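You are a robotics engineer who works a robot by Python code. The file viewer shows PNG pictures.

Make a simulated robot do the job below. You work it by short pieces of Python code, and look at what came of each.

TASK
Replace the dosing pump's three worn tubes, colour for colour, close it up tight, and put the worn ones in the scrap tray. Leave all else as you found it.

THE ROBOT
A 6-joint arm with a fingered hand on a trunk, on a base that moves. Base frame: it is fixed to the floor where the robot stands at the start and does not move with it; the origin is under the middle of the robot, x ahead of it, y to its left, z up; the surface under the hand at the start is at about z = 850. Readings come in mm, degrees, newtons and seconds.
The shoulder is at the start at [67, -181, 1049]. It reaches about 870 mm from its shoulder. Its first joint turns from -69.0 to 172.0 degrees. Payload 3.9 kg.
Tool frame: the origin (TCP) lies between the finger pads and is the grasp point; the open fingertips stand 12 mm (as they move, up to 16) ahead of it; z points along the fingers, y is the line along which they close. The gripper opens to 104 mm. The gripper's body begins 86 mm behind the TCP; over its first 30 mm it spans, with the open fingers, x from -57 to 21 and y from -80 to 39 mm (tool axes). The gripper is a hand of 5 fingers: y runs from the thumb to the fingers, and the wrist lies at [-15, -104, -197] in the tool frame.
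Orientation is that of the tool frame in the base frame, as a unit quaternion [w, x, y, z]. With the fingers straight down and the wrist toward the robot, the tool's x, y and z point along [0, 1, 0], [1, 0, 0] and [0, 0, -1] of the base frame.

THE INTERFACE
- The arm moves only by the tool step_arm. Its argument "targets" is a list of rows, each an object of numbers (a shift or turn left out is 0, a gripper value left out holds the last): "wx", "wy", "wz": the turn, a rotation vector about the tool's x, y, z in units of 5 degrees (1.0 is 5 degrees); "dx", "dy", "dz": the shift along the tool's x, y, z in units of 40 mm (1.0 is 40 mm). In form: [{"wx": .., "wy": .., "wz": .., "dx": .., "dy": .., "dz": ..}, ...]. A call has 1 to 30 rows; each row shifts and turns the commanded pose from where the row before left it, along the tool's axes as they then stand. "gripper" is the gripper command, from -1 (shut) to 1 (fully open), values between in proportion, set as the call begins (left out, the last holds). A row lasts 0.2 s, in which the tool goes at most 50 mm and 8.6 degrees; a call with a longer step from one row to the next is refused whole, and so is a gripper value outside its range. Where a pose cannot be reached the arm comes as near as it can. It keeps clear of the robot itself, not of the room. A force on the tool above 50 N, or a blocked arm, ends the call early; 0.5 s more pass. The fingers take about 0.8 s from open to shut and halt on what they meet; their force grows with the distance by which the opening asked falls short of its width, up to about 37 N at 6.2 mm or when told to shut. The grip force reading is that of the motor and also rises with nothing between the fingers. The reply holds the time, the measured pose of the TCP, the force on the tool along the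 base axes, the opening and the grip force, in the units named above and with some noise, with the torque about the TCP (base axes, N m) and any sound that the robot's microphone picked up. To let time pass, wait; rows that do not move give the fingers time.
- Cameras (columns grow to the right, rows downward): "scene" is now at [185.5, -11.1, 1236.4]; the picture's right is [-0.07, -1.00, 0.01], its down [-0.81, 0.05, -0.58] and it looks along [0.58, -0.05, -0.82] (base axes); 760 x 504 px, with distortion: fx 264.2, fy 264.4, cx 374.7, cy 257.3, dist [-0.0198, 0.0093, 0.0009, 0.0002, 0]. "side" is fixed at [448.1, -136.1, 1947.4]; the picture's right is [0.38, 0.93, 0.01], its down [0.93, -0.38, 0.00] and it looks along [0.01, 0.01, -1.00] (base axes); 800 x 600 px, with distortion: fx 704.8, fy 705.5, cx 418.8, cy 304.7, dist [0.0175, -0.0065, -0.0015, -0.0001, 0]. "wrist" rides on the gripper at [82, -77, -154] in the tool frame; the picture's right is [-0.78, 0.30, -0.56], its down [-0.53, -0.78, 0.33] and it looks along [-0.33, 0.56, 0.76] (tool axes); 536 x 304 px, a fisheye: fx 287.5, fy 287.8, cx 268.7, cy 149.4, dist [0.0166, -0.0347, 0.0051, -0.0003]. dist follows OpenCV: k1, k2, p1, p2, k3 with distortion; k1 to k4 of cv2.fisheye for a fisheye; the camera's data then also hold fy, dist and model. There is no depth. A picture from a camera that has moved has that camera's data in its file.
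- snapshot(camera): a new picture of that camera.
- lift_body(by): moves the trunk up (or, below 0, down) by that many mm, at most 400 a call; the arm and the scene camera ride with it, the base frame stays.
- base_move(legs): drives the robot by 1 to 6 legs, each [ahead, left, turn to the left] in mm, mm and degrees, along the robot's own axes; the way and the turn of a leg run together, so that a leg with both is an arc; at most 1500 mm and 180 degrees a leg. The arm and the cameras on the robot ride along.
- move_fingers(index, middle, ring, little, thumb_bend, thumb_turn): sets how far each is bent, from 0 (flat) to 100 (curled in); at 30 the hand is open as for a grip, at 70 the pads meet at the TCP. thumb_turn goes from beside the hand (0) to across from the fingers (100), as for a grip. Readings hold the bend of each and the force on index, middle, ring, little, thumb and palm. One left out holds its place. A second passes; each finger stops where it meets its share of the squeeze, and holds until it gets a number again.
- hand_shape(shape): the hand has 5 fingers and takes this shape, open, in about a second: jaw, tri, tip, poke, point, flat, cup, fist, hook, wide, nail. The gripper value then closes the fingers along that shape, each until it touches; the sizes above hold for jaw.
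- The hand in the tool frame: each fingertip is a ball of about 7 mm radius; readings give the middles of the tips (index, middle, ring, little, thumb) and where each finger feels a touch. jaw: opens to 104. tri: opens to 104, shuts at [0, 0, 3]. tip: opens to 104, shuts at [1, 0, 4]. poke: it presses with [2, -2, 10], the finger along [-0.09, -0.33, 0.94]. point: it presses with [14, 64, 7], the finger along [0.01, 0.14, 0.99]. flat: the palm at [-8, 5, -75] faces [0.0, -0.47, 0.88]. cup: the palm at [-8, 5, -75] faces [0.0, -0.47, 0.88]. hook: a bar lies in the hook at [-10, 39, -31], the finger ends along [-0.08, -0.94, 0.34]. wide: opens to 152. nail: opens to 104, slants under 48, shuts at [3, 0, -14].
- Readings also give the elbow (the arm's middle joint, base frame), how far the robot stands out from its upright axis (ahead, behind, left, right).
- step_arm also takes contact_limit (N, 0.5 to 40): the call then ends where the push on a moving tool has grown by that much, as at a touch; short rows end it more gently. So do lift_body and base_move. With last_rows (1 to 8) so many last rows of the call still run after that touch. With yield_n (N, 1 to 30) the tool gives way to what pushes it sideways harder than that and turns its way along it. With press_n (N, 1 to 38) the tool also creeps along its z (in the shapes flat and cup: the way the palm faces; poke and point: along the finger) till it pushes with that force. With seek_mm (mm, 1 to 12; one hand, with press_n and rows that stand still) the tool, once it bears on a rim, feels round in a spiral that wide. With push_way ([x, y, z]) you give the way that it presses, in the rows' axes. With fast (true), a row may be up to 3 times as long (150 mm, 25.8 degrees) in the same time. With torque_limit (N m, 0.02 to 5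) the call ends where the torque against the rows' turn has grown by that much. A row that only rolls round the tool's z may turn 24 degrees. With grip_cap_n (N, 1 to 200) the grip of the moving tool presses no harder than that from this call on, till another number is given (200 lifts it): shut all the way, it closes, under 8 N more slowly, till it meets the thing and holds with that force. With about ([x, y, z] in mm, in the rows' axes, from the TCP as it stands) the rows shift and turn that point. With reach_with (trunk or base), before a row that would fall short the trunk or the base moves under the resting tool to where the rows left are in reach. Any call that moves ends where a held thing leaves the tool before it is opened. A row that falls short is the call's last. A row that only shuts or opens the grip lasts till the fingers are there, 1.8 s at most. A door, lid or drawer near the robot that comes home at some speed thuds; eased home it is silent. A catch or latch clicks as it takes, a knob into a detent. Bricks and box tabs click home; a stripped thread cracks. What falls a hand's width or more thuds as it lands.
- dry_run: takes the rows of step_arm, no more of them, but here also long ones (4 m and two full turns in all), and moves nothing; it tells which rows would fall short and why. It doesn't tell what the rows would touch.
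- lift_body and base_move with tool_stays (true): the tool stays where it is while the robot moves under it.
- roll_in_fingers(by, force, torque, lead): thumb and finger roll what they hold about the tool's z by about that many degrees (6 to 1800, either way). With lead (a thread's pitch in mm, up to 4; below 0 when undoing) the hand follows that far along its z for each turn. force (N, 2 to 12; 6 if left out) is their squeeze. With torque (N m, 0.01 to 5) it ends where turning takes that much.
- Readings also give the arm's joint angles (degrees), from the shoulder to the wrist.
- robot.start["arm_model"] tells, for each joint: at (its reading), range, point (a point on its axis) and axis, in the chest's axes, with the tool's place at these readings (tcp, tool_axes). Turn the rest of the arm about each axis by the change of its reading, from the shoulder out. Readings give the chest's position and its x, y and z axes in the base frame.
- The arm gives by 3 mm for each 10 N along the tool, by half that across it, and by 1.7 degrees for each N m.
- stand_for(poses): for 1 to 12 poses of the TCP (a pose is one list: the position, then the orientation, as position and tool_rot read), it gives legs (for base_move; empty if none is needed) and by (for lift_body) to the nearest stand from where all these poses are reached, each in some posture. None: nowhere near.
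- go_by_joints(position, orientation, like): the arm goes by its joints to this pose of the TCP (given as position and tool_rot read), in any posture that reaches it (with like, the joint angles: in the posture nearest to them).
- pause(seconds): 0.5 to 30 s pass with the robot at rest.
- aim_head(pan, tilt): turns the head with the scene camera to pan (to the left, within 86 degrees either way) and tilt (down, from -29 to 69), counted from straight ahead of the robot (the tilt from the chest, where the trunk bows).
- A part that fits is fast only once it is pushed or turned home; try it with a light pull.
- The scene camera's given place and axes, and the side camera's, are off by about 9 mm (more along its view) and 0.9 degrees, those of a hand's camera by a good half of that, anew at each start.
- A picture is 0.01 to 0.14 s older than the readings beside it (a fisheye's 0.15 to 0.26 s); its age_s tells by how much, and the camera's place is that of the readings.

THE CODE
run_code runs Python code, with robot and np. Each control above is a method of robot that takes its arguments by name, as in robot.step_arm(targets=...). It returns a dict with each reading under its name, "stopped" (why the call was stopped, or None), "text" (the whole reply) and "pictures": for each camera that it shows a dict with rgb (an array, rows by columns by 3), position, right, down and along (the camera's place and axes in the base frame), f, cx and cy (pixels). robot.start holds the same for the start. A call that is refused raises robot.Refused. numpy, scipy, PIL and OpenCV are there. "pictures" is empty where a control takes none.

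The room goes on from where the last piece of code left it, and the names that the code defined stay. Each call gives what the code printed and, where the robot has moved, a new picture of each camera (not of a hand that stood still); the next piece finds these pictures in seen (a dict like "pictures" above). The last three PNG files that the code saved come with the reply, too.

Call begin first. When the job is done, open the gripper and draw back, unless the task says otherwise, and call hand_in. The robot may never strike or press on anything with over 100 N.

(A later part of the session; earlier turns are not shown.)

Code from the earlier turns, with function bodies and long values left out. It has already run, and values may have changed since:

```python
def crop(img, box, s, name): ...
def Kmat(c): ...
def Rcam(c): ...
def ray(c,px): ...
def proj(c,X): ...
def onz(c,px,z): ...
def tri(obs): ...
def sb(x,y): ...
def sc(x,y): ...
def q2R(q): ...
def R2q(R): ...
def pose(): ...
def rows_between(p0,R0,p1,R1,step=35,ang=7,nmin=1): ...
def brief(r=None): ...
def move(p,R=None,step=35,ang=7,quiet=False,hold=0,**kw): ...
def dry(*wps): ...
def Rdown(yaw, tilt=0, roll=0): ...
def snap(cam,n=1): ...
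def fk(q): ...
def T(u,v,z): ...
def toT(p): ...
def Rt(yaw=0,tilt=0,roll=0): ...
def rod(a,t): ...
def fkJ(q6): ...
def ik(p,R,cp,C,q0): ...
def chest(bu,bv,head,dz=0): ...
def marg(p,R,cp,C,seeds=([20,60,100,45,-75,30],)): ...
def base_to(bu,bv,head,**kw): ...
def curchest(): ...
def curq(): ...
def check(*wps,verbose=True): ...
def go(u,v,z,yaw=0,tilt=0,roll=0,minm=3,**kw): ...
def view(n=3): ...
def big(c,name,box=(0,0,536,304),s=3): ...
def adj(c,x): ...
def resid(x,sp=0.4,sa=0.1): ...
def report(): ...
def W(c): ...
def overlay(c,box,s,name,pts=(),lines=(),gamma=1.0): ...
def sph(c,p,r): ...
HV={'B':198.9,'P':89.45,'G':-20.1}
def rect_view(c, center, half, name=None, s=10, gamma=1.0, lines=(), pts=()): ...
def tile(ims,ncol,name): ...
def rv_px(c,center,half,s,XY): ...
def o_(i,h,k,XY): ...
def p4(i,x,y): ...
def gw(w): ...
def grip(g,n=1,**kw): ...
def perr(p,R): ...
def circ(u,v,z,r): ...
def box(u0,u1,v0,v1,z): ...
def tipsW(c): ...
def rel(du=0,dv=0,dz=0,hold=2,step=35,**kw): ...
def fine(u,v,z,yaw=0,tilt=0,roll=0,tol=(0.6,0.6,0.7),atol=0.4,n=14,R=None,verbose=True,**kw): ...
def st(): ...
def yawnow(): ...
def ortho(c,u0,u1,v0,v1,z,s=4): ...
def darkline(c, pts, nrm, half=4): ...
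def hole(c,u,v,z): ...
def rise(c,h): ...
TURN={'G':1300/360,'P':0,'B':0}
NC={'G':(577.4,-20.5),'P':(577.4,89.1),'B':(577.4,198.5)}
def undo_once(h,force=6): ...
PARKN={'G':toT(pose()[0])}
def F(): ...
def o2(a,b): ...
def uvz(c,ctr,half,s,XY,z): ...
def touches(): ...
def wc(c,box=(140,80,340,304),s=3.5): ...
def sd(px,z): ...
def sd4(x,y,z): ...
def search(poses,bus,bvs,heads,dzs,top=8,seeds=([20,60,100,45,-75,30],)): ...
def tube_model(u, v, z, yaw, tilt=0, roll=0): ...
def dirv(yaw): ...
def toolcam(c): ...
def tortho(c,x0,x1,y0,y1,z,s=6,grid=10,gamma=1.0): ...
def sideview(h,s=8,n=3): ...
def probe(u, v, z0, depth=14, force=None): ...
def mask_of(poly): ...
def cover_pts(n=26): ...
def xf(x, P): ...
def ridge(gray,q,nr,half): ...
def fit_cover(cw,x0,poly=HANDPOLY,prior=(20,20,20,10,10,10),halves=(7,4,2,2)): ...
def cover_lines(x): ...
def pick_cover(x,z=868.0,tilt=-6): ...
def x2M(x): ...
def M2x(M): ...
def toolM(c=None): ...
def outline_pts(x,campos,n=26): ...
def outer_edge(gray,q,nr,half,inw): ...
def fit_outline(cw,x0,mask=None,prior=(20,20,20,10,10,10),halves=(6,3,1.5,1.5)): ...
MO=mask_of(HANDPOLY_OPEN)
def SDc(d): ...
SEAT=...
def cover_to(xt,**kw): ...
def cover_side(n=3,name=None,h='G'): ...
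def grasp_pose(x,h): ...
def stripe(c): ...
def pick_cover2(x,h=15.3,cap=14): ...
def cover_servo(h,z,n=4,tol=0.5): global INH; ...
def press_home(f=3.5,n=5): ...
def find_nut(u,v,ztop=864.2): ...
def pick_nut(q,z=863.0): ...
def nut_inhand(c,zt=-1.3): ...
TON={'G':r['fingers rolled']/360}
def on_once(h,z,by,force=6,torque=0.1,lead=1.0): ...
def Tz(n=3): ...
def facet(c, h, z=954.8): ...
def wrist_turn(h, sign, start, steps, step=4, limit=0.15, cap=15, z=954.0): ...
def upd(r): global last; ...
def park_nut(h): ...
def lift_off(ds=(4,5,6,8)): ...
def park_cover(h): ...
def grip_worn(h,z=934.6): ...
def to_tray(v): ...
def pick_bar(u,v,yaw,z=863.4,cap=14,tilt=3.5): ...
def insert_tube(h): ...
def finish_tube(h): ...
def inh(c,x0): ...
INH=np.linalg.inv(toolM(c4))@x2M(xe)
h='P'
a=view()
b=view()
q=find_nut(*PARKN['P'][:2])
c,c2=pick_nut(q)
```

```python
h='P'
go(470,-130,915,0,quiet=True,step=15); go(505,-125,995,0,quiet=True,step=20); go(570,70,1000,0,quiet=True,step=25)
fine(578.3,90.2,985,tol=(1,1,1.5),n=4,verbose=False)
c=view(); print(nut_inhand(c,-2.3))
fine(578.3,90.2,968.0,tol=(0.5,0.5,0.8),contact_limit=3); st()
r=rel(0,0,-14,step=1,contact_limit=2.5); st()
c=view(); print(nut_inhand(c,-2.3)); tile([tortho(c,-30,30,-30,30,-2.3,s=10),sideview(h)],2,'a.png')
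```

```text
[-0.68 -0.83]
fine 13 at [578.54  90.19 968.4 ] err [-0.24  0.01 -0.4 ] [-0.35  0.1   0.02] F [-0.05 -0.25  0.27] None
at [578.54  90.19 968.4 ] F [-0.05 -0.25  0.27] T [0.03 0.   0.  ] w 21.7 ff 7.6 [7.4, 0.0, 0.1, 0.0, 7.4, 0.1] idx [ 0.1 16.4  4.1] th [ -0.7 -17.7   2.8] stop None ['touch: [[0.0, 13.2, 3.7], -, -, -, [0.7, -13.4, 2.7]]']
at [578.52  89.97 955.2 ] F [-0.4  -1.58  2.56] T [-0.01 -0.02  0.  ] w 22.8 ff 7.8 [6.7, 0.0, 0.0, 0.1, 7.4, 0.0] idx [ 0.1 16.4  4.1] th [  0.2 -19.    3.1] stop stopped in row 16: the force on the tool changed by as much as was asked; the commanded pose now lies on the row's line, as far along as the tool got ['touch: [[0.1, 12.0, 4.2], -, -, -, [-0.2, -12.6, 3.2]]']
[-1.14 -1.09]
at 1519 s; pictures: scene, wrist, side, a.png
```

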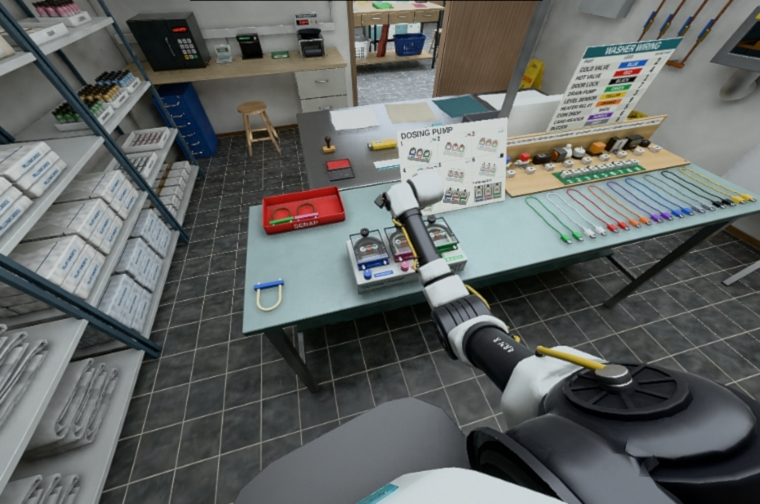

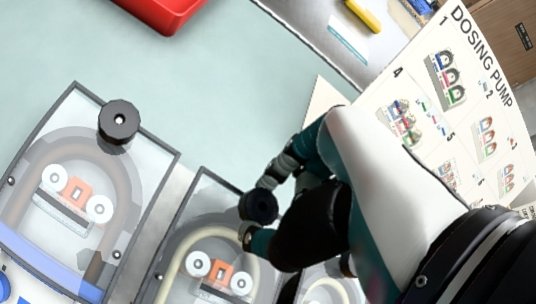

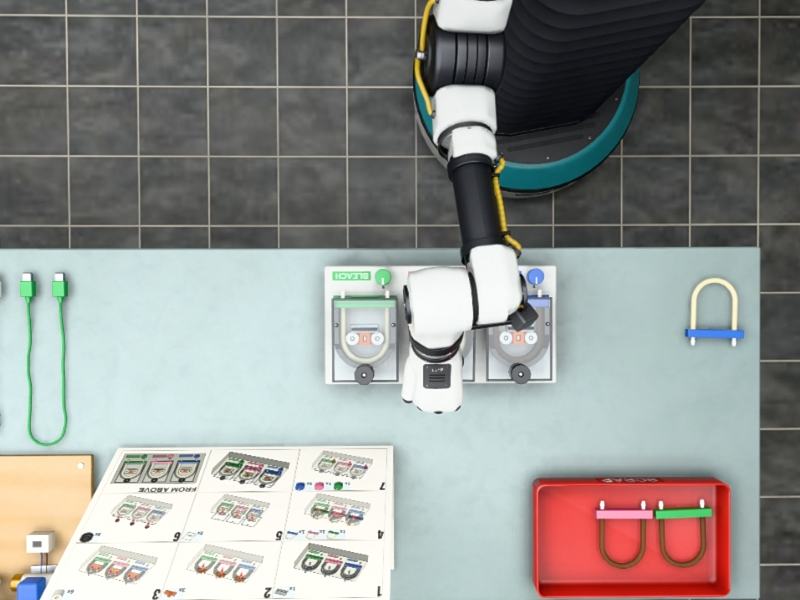

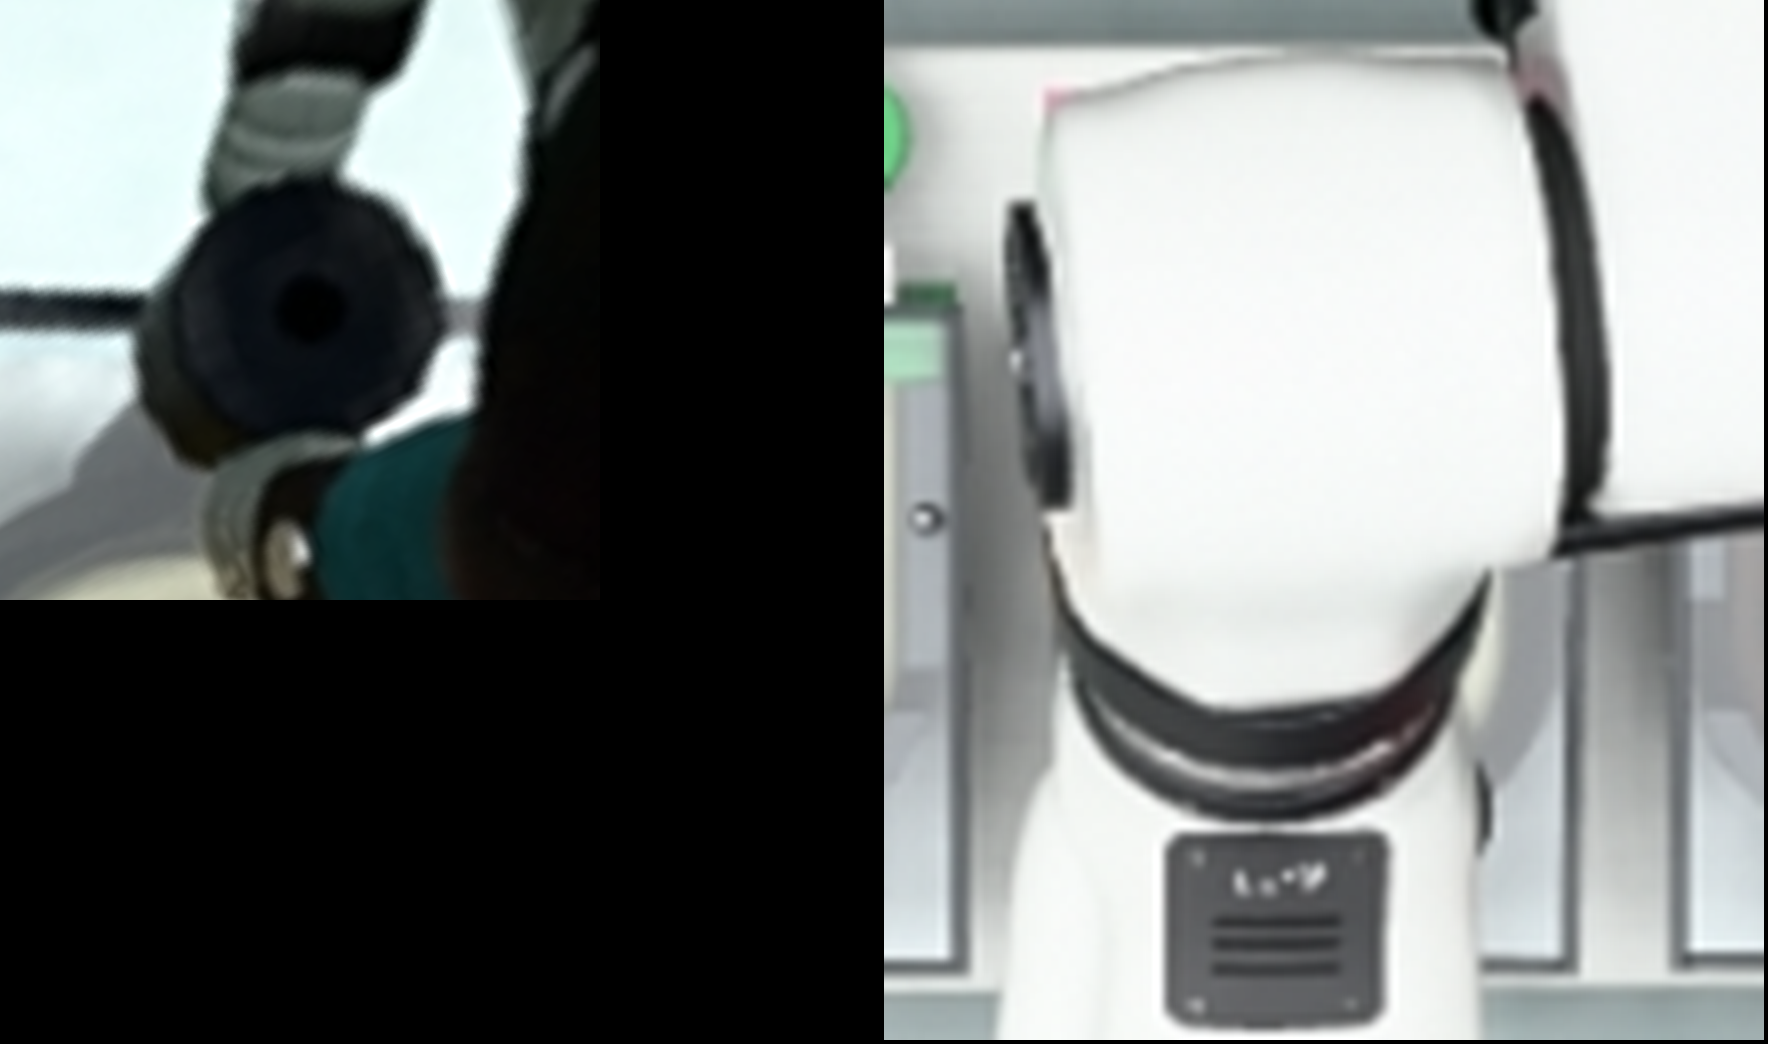

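```python
rel(-0.1,-0.5,0.3,hold=3); st()
press_home(1.5,3)
r=upd(robot.roll_in_fingers(by=720,force=6,lead=1.0,torque=0.1)); TON[h]=r['fingers rolled']/360
print(h,'turns on',round(TON[h],2),r['text'].split('head pan')[1][20:].replace('\n','; ')); st(); print('yaw',yawnow())
c=view(); print('rise',rise(c,h)); tile([tortho(c,-30,30,-30,30,-2.3,s=10)],1,'a.png')
```

```text
at [578.19  89.73 955.3 ] F [ 0.84 -0.96  0.35] T [-0.03 -0.06  0.02] w 22.9 ff 7.6 [8.0, 0.1, 0.0, 0.0, 6.8, 0.0] idx [ 0.1 16.4  4.1] th [  0.9 -18.7   2.2] stop None ['touch: [[0.0, 12.8, 3.5], -, -, -, [0.3, -13.4, 2.0]]']
at [578.15  89.82 954.9 ] F [ 0.9  -1.54  1.56] T [-0.04  0.02  0.06] w 23.0 ff 7.6 [8.0, 0.1, 0.0, 0.1, 6.9, 0.0] idx [ 0.1 16.4  4.1] th [  0.9 -18.7   2.2] stop None ['touch: [[-0.6, 13.3, 4.0], -, -, -, [-0.1, -13.0, 1.6]]']
P turns on 2.01 ]; fingers rolled: 725.0; strokes: 19
at [578.8   89.54 952.1 ] F [-0.21  0.78  0.3 ] T [ 0.02 -0.01 -0.01] w 30.4 ff 0.1 [0.0, 0.1, 0.0, 0.1, 0.0, 0.0] idx [ 5.6 21.1  3.6] th [ -5.4 -21.    2.3] stop None ['fingers rolled: 725.0']
yaw -0.016216728728608472
rise (3.31, array([ 1.67, -1.58]))
at 1561 s; pictures: scene, wrist, side, a.png
```

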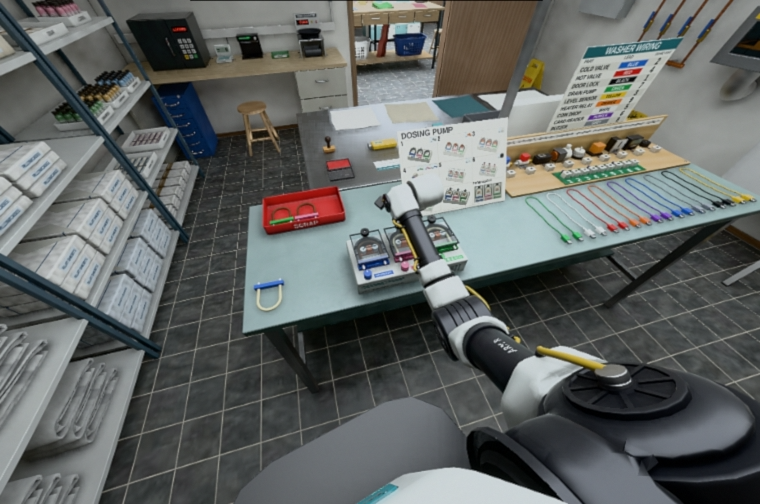

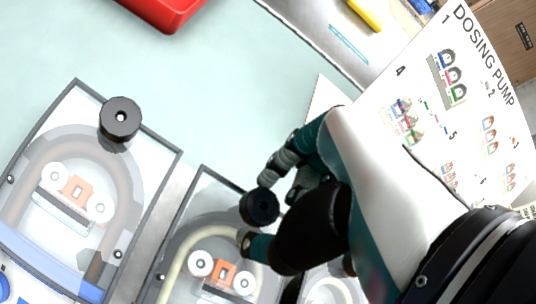

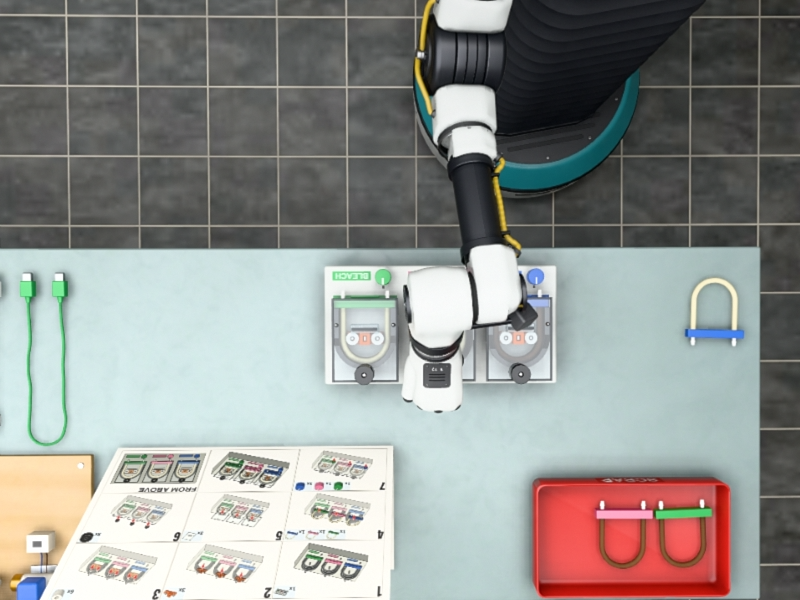

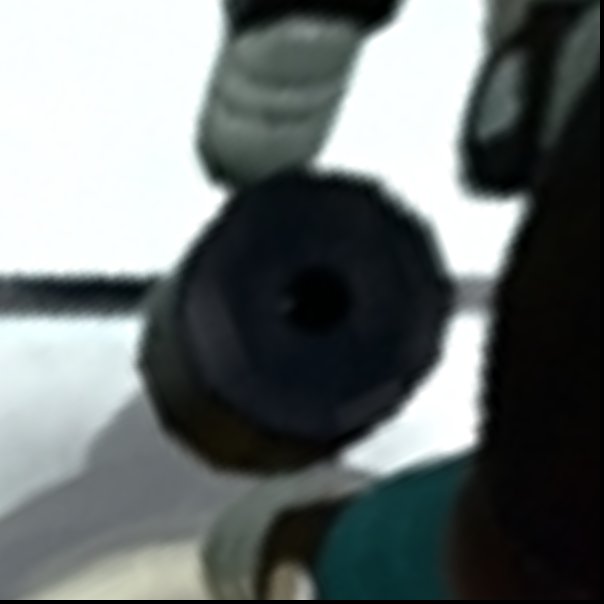

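```python
r,c=on_once(h,956,900)
tile([tortho(c,-30,30,-30,30,-2.3,s=10)],1,'a.png')
```

```text
P turns on 3.26 ]; fingers rolled: 447.0; strokes: 12; stopped: the twist at the wrist rose to the torque asked for
at [579.63  90.96 951.7 ] F [0.72 0.03 0.17] T [ 0.03 -0.01  0.01] w 29.0 ff 0.0 [0.0, 0.0, 0.0, 0.0, 0.1, 0.0] idx [ 1.5 20.3  2.8] th [ -2.4 -23.5   2.6] stop the twist at the wrist rose to the torque asked for ['fingers rolled: 447.0']
yaw -31.74307651543866
rise (2.57, array([ 1.19, -1.53]))
at 1606 s; pictures: scene, wrist, side, a.png
```

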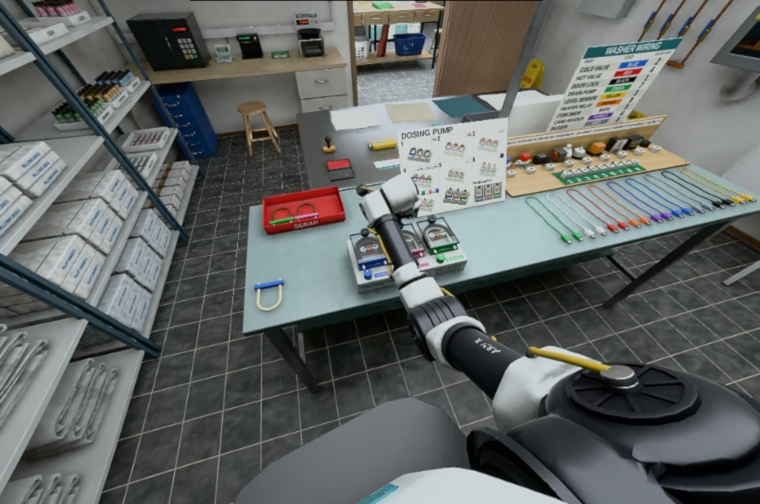

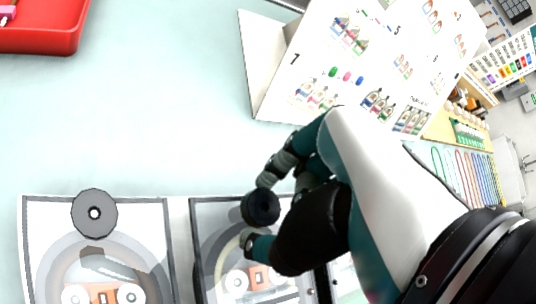

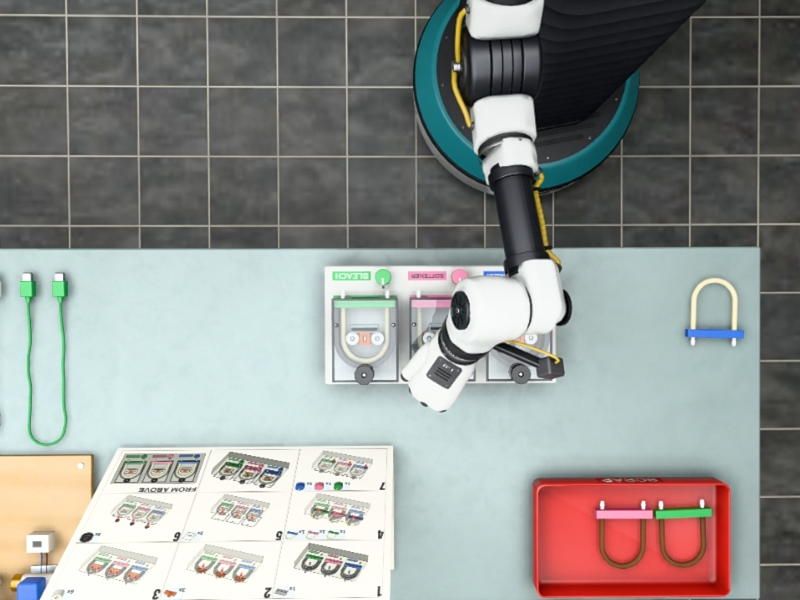

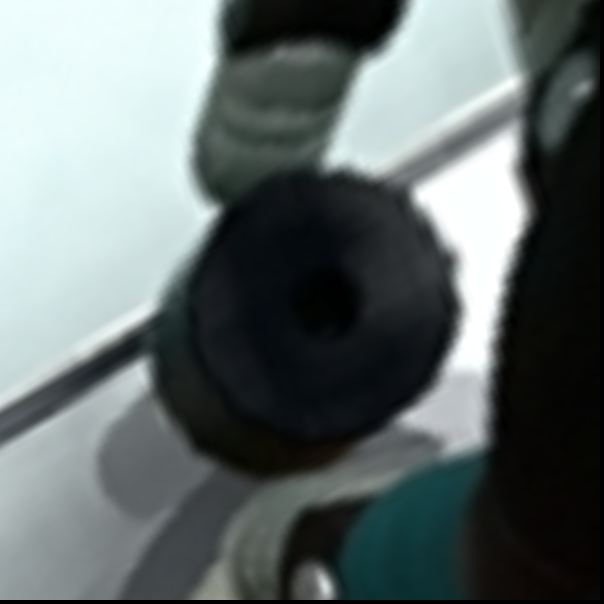

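```python
out=wrist_turn(h,1,25,14,limit=0.14)
grip(gw(40),2); fine(*NC[h],956,0,tol=(1,1,1),n=4,verbose=False); c=view(); print('rise',rise(c,h))
rel(0,0,30,step=10); go(560,HV[h]-45,990,quiet=True); a=view()
tile([rect_view(W(a),T(577,HV[k],945),(35,35),s=10,gamma=0.8) for k in 'BP'],2,'a.png')
```

```text
at [578.1   89.69 954.4 ] F [ 0.79 -0.05  0.13] T [ 0.01 -0.03  0.  ] w 19.7 ff 15.9 [14.9, 0.0, 0.0, 0.0, 14.0, 0.0] idx [ 0.9 16.2  4.2] th [ -0.3 -18.8   2.7] stop None ['touch: [[-0.2, 12.1, 3.4], -, -, -, [-0.5, -13.2, 2.7]]']
start 0.007 [(3.7, 0.093), (7.4, 0.143)]
at [579.45  89.81 955.  ] F [0.46 2.86 0.42] T [ 0.06 -0.02  0.14] w 18.9 ff 14.6 [16.2, 0.0, 0.0, 0.0, 14.7, 0.1] idx [ 0.9 16.2  4.2] th [ -1.4 -18.7   3.1] stop None ['touch: [[-1.4, 12.0, 4.1], -, -, -, [-0.4, -14.2, 3.3]]']
rise (3.36, array([ 1.76, -1.45]))
at 1631 s; pictures: scene, wrist, side, a.png
```

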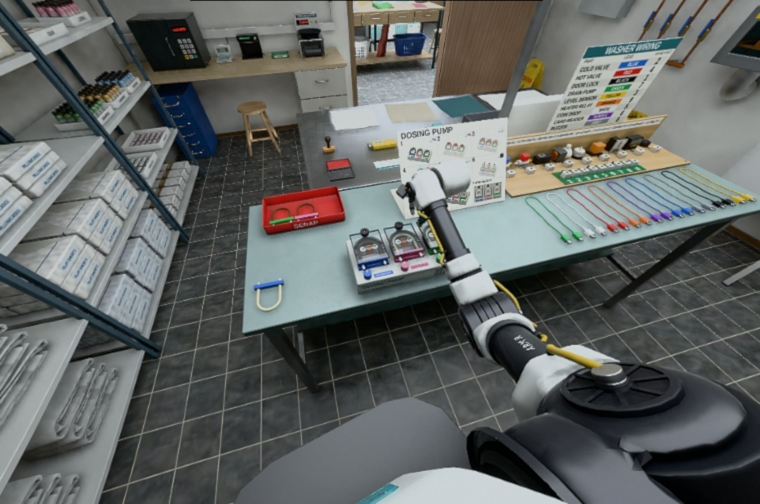

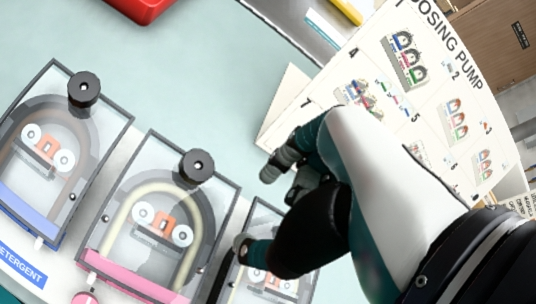

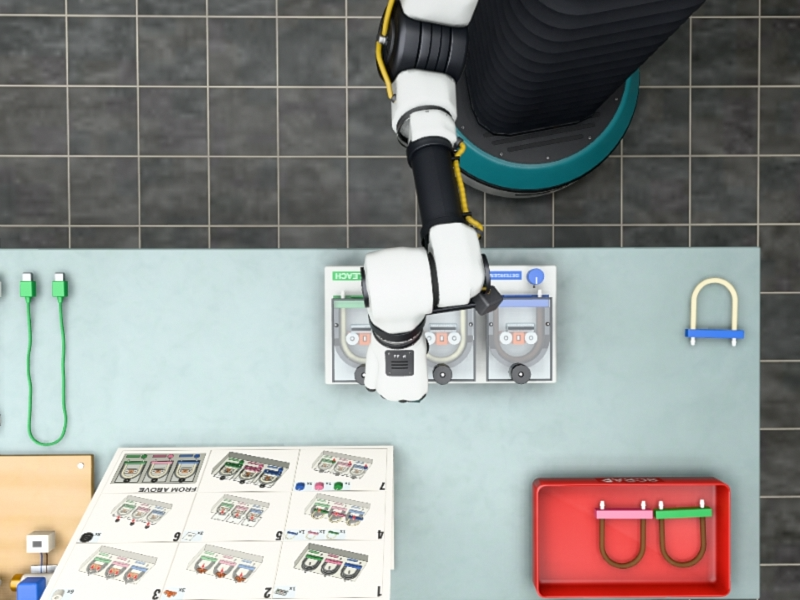

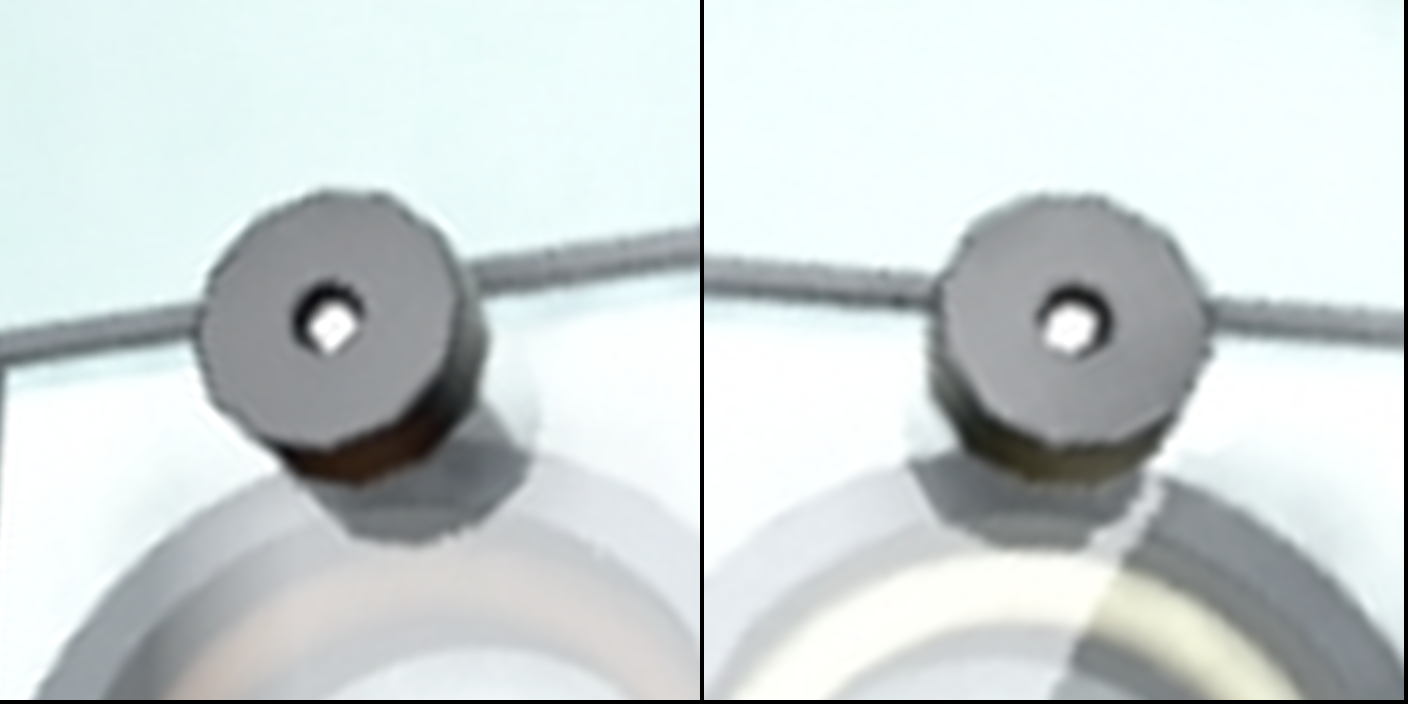

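```python
VV={}
for k in 'GPB':
    go(520,HV[k]-30,985,quiet=True); fine(520,HV[k]-30,968,tol=(1,1,1),n=4,verbose=False); a=view(5)
    go(545,HV[k]-10,985,quiet=True)
    go(577.6,HV[k],985,quiet=True); fine(577.6,HV[k],970,tol=(0.6,0.6,0.8),n=6,verbose=False); b=view(5); print(k,rise(b,k),rise(a,k))
    VV[k]=(a,b); go(560,HV[k],990,quiet=True)
tile([rect_view(W(VV[k][j]),T(577.6,HV[k],948),(24,24),s=12,gamma=0.6) for j in (0,1) for k in 'GPB'],3,'a.png')
```

```text
G (1.4, array([ 0.35, -0.89])) (2.55, array([ 1.73, -1.31]))
P (1.94, array([ 0.74, -0.96])) (3.28, array([ 2.36, -1.3 ]))
B (2.45, array([ 1.01, -1.16])) (2.17, array([ 1.84, -0.19]))
at 1654 s; pictures: scene, wrist, side, a.png
```

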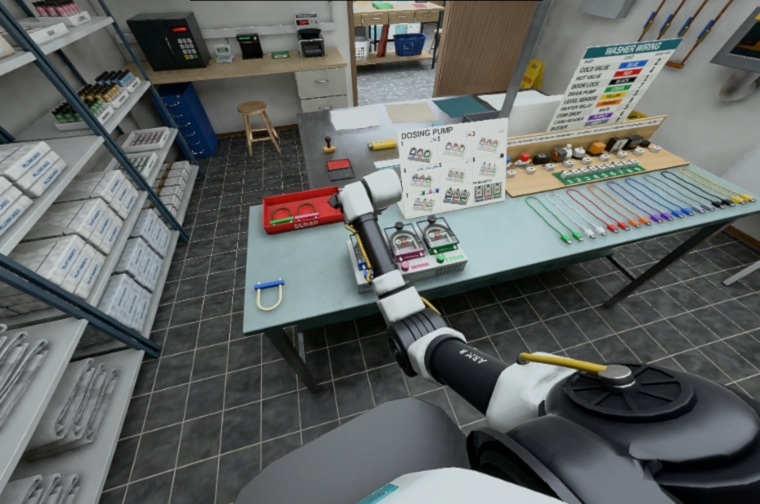

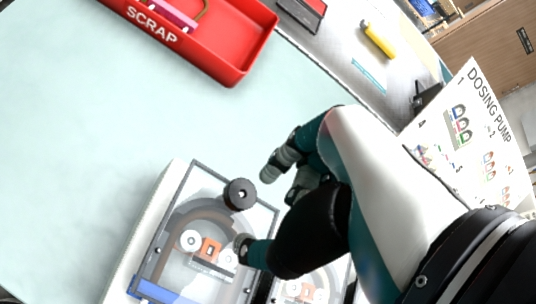

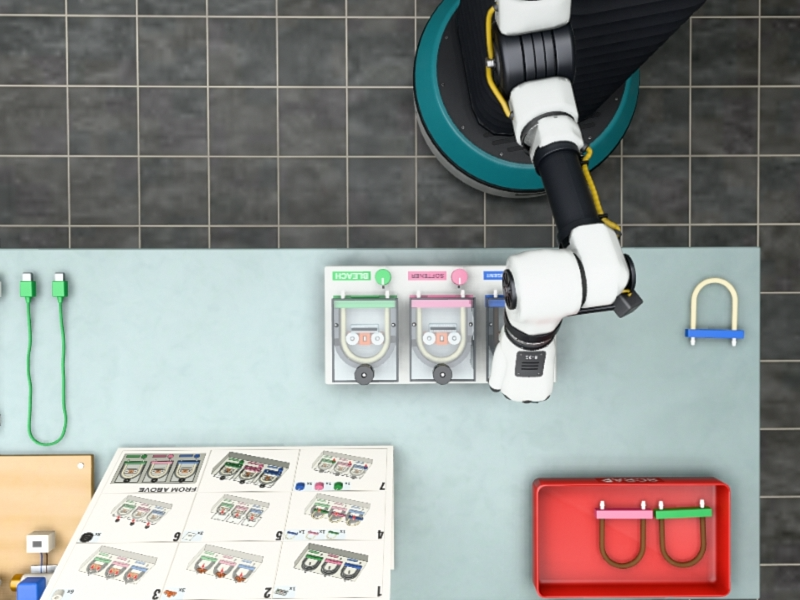

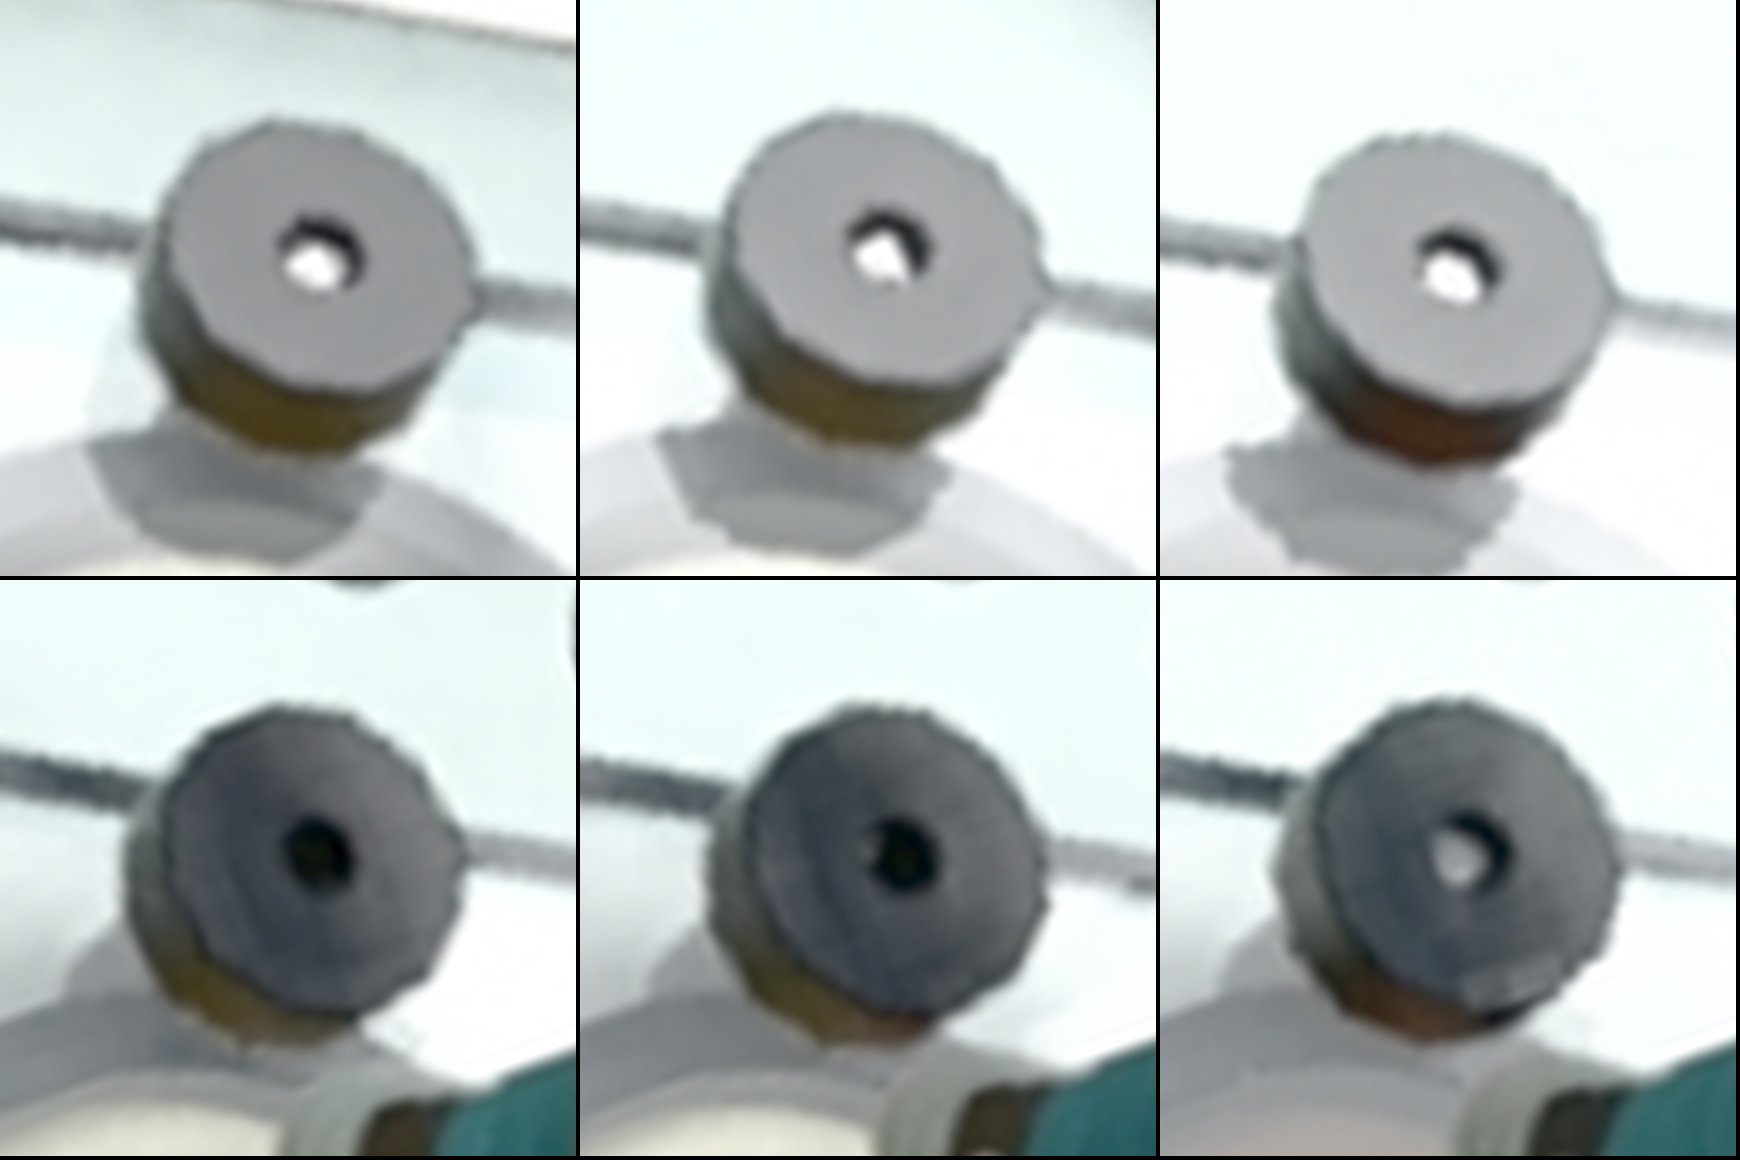

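```python
h='B'
print(hole(W(VV['B'][1]),577.6,199,954.8),hole(W(VV['P'][1]),577.6,89.5,954.8),hole(W(VV['G'][1]),577.6,-20,954.8))
NC['B']=(577.6,198.9); TURN['B']=0
grip(gw(40)); go(*NC[h],985,quiet=True); go(*NC[h],968,quiet=True); fine(*NC[h],957,tol=(0.8,0.8,1.5),contact_limit=3,n=6)
print(undo_once(h)); print(yawnow())
c=view(); tile([tortho(c,-30,30,-30,30,-2.3,s=10)],1,'a.png')
```

```text
(576.8479092632078, 198.90111940298507) (576.2248009637544, 89.33088204483553) (576.2390457195459, -19.748072005727728)
fine 2 at [576.84 199.3  958.4 ] err [ 0.76 -0.4  -1.4 ] [0.   0.   0.02] F [-0.17 -0.23  0.07] None
B turns 1.5 ]; fingers rolled: -540.0; strokes: 6
at [576.94 199.34 956.1 ] F [ 0.1   0.62 -0.19] T [ 0.02  0.01 -0.02] w 31.9 ff 0.0 [0.0, 0.0, 0.0, 0.1, 0.0, 0.0] idx [ 0.6 24.3  4. ] th [  0.  -24.4   3.1] stop None ['fingers rolled: -540.0']
False
59.792757511102266
at 1725 s; pictures: scene, wrist, side, a.png
```

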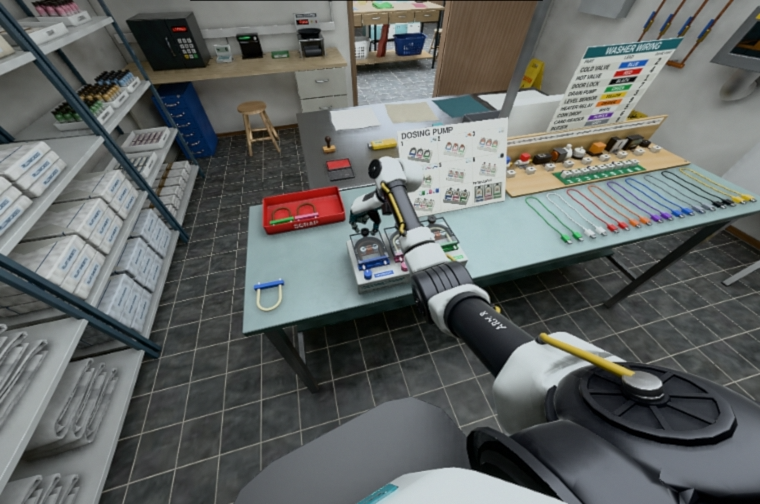

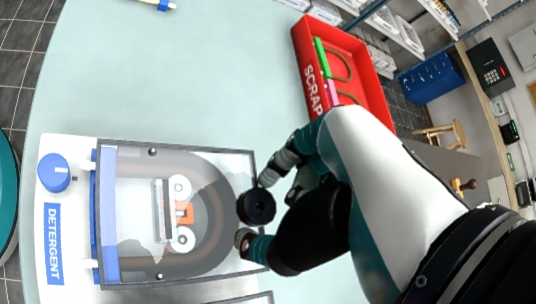

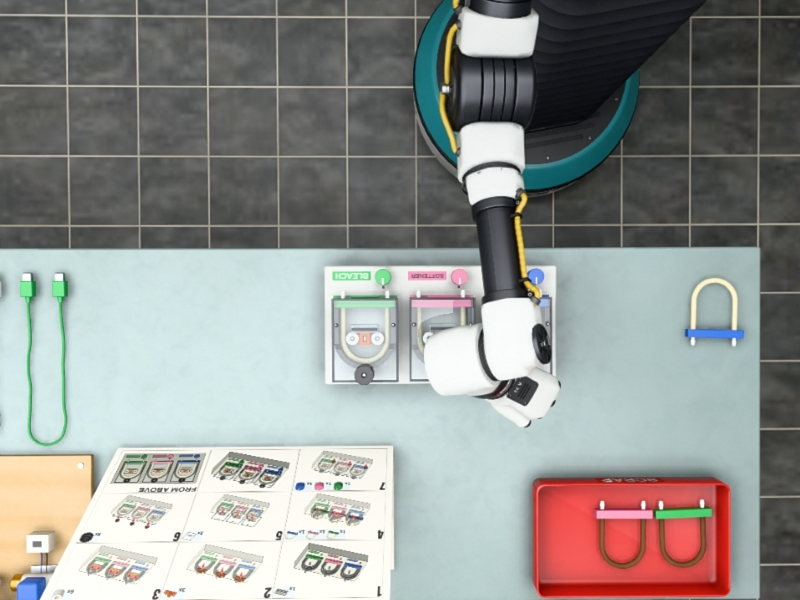

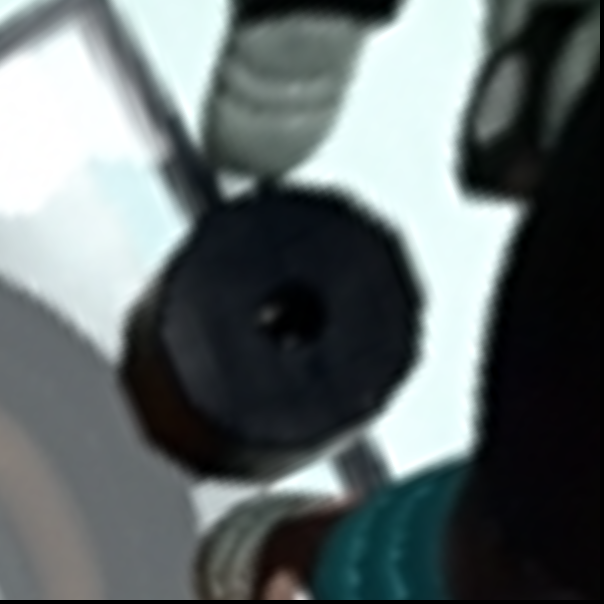

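```python
for i in range(3):
    off=undo_once(h); print(off,yawnow())
    if off: break
c=view(); tile([tortho(c,-30,30,-30,30,-2.3,s=10)],1,'a.png'); touches()
```

```text
B turns 3.0 ]; fingers rolled: -540.0; strokes: 6
at [577.4  198.99 958.  ] F [ 0.38 -0.06 -0.22] T [ 0.04 -0.   -0.03] w 31.7 ff 0.0 [0.0, 0.1, 0.0, 0.0, 0.0, 0.0] idx [-0.5 24.2  4.3] th [  0.1 -24.6   3.1] stop None ['fingers rolled: -540.0']
False 59.53616556868631
B turns 4.17 ]; fingers rolled: -420.0; strokes: 5; stopped: it has come off its thread and is still held
at [578.13 199.06 963.6 ] F [-0.76 -0.52 -1.  ] T [0.   0.04 0.  ] w 20.3 ff 6.1 [6.1, 0.0, 0.1, 0.0, 6.4, 0.0] idx [-0.4 17.5  3.6] th [ -0.4 -18.2   2.7] stop it has come off its thread and is still held ['touch: [[0.0, 14.2, 3.9], -, -, -, [0.6, -12.0, 3.4]]', 'fingers rolled: -420.0']
True 60.4079547063257
['touch: [[0.0, 13.4, 4.7], -, -, -, [-0.2, -12.1, 2.7]]'] [[-0.4, 17.5, 3.6], [-7.1, -2.7, -58.6], [-0.5, -17.4, 2.3]]
at 1847 s; pictures: scene, wrist, side, a.png
```

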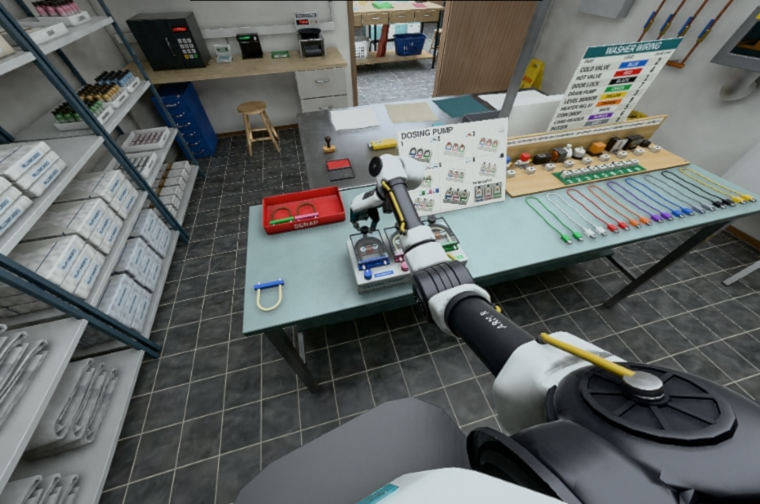

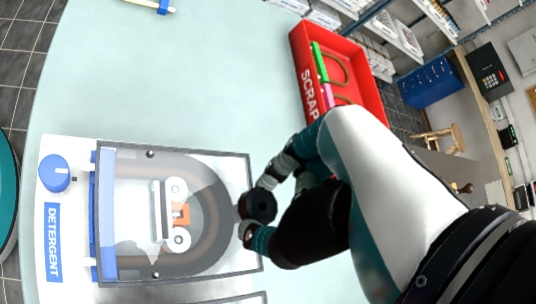

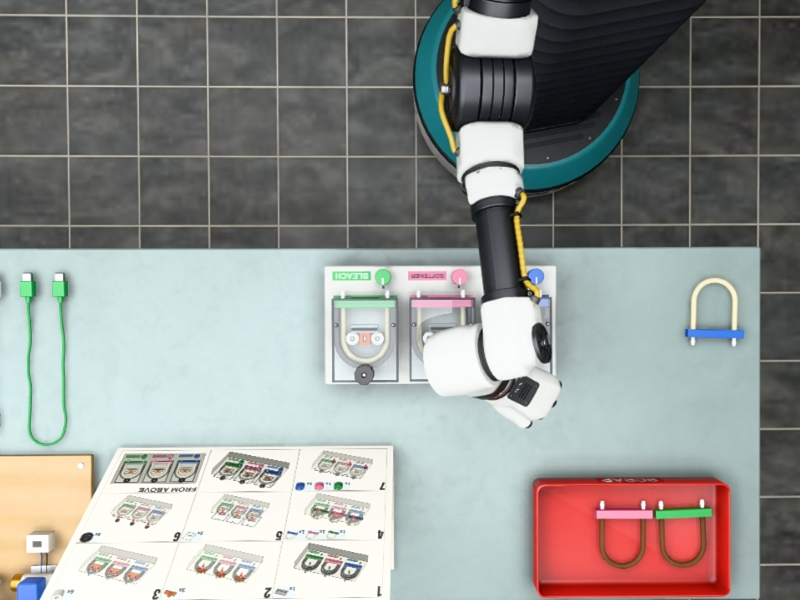

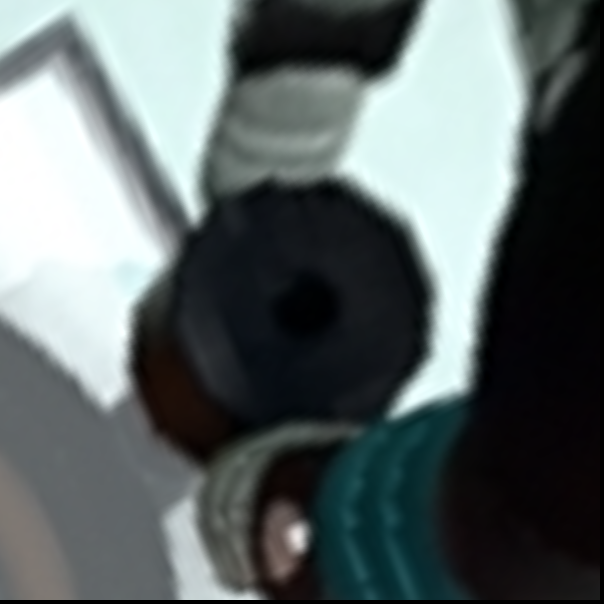

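```python
park_nut(h); print(PARKN[h]); st()
upd(robot.hand_shape(shape='tri')); grip(gw(30))
go(530,HV[h]-80,990,quiet=True); a=view()
print(fit_outline(W(a),SEAT[h],MO,halves=(3,1.5,1.5)))
d=snap('side',3); print(fit_outline(SDc(d),SEAT[h],prior=(3,3,.05,2,.05,.05),halves=(2.5,1.5,1)))
```

```text
at [578.12 200.14 968.9 ] F [-0.09 -0.28 -0.12] T [0.02 0.01 0.03] w 20.3 ff 15.3 [15.4, 0.0, 0.1, 0.0, 15.4, 0.0] idx [ 0.2 18.3  3.6] th [  0.9 -17.2   3.8] stop None ['touch: [[-0.2, 14.0, 4.1], -, -, -, [1.2, -11.6, 3.4]]']
at [578.68 200.37 991.  ] F [ 0.02 -0.05 -0.04] T [ 0.04 -0.01  0.01] w 20.3 ff 14.8 [15.3, 0.1, 0.0, 0.0, 15.3, 0.0] idx [ 0.2 18.3  3.6] th [  0.9 -17.2   3.8] stop None ['touch: [[0.7, 13.7, 3.8], -, -, -, [1.2, -12.2, 3.6]]']
fine 2 at [ 451.01 -132.06  875.5 ] err [0.99 0.06 0.5 ] [0.06 0.1  0.02] F [ 0.05 -0.04 -0.03] None
at [ 451.01 -132.06  875.5 ] F [ 0.05 -0.04 -0.03] T [-0.03 -0.02 -0.01] w 19.6 ff 15.0 [15.0, 0.1, 0.0, 0.0, 15.0, 0.0] idx [ 0.2 18.3  3.6] th [ -0.3 -17.3   3.3] stop None ['touch: [[-0.1, 14.2, 4.0], -, -, -, [0.7, -11.7, 3.3]]']
at [ 450.66 -132.53  863.2 ] F [ 0.48 -0.13  0.5 ] T [ 0.   -0.01  0.  ] w 19.9 ff 14.8 [15.0, 0.0, 0.0, 0.0, 15.2, 0.0] idx [ 0.2 18.3  3.6] th [  0.9 -16.9   3.5] stop stopped in row 12: the force on the tool changed by as much as was asked; the commanded pose now lies on the row's line, as far along as the tool got ['touch: [[0.8, 13.7, 4.4], -, -, -, [1.5, -12.1, 3.5]]']
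[ 450.66 -132.53  863.2 ]
at [ 507.56 -126.8   982.7 ] F [0.13 0.48 1.2 ] T [-0.01 -0.   -0.03] w 39.8 ff 0.1 [0.0, 0.0, 0.1, 0.1, 0.1, 0.0] idx [-0.1 27.7  3.6] th [  0.8 -27.6   2.5] stop None []
(array([512.54, 198.07, 936.96,   0.3 ,   0.29,   0.25]), [26, 15, 15, 26], 0.08)
(array([512.42, 198.36, 937.5 ,   0.25,   0.  ,  -0.01]), [26, 4, 25, 26], 0.08)
at 1871 s; pictures: scene, wrist, side
```

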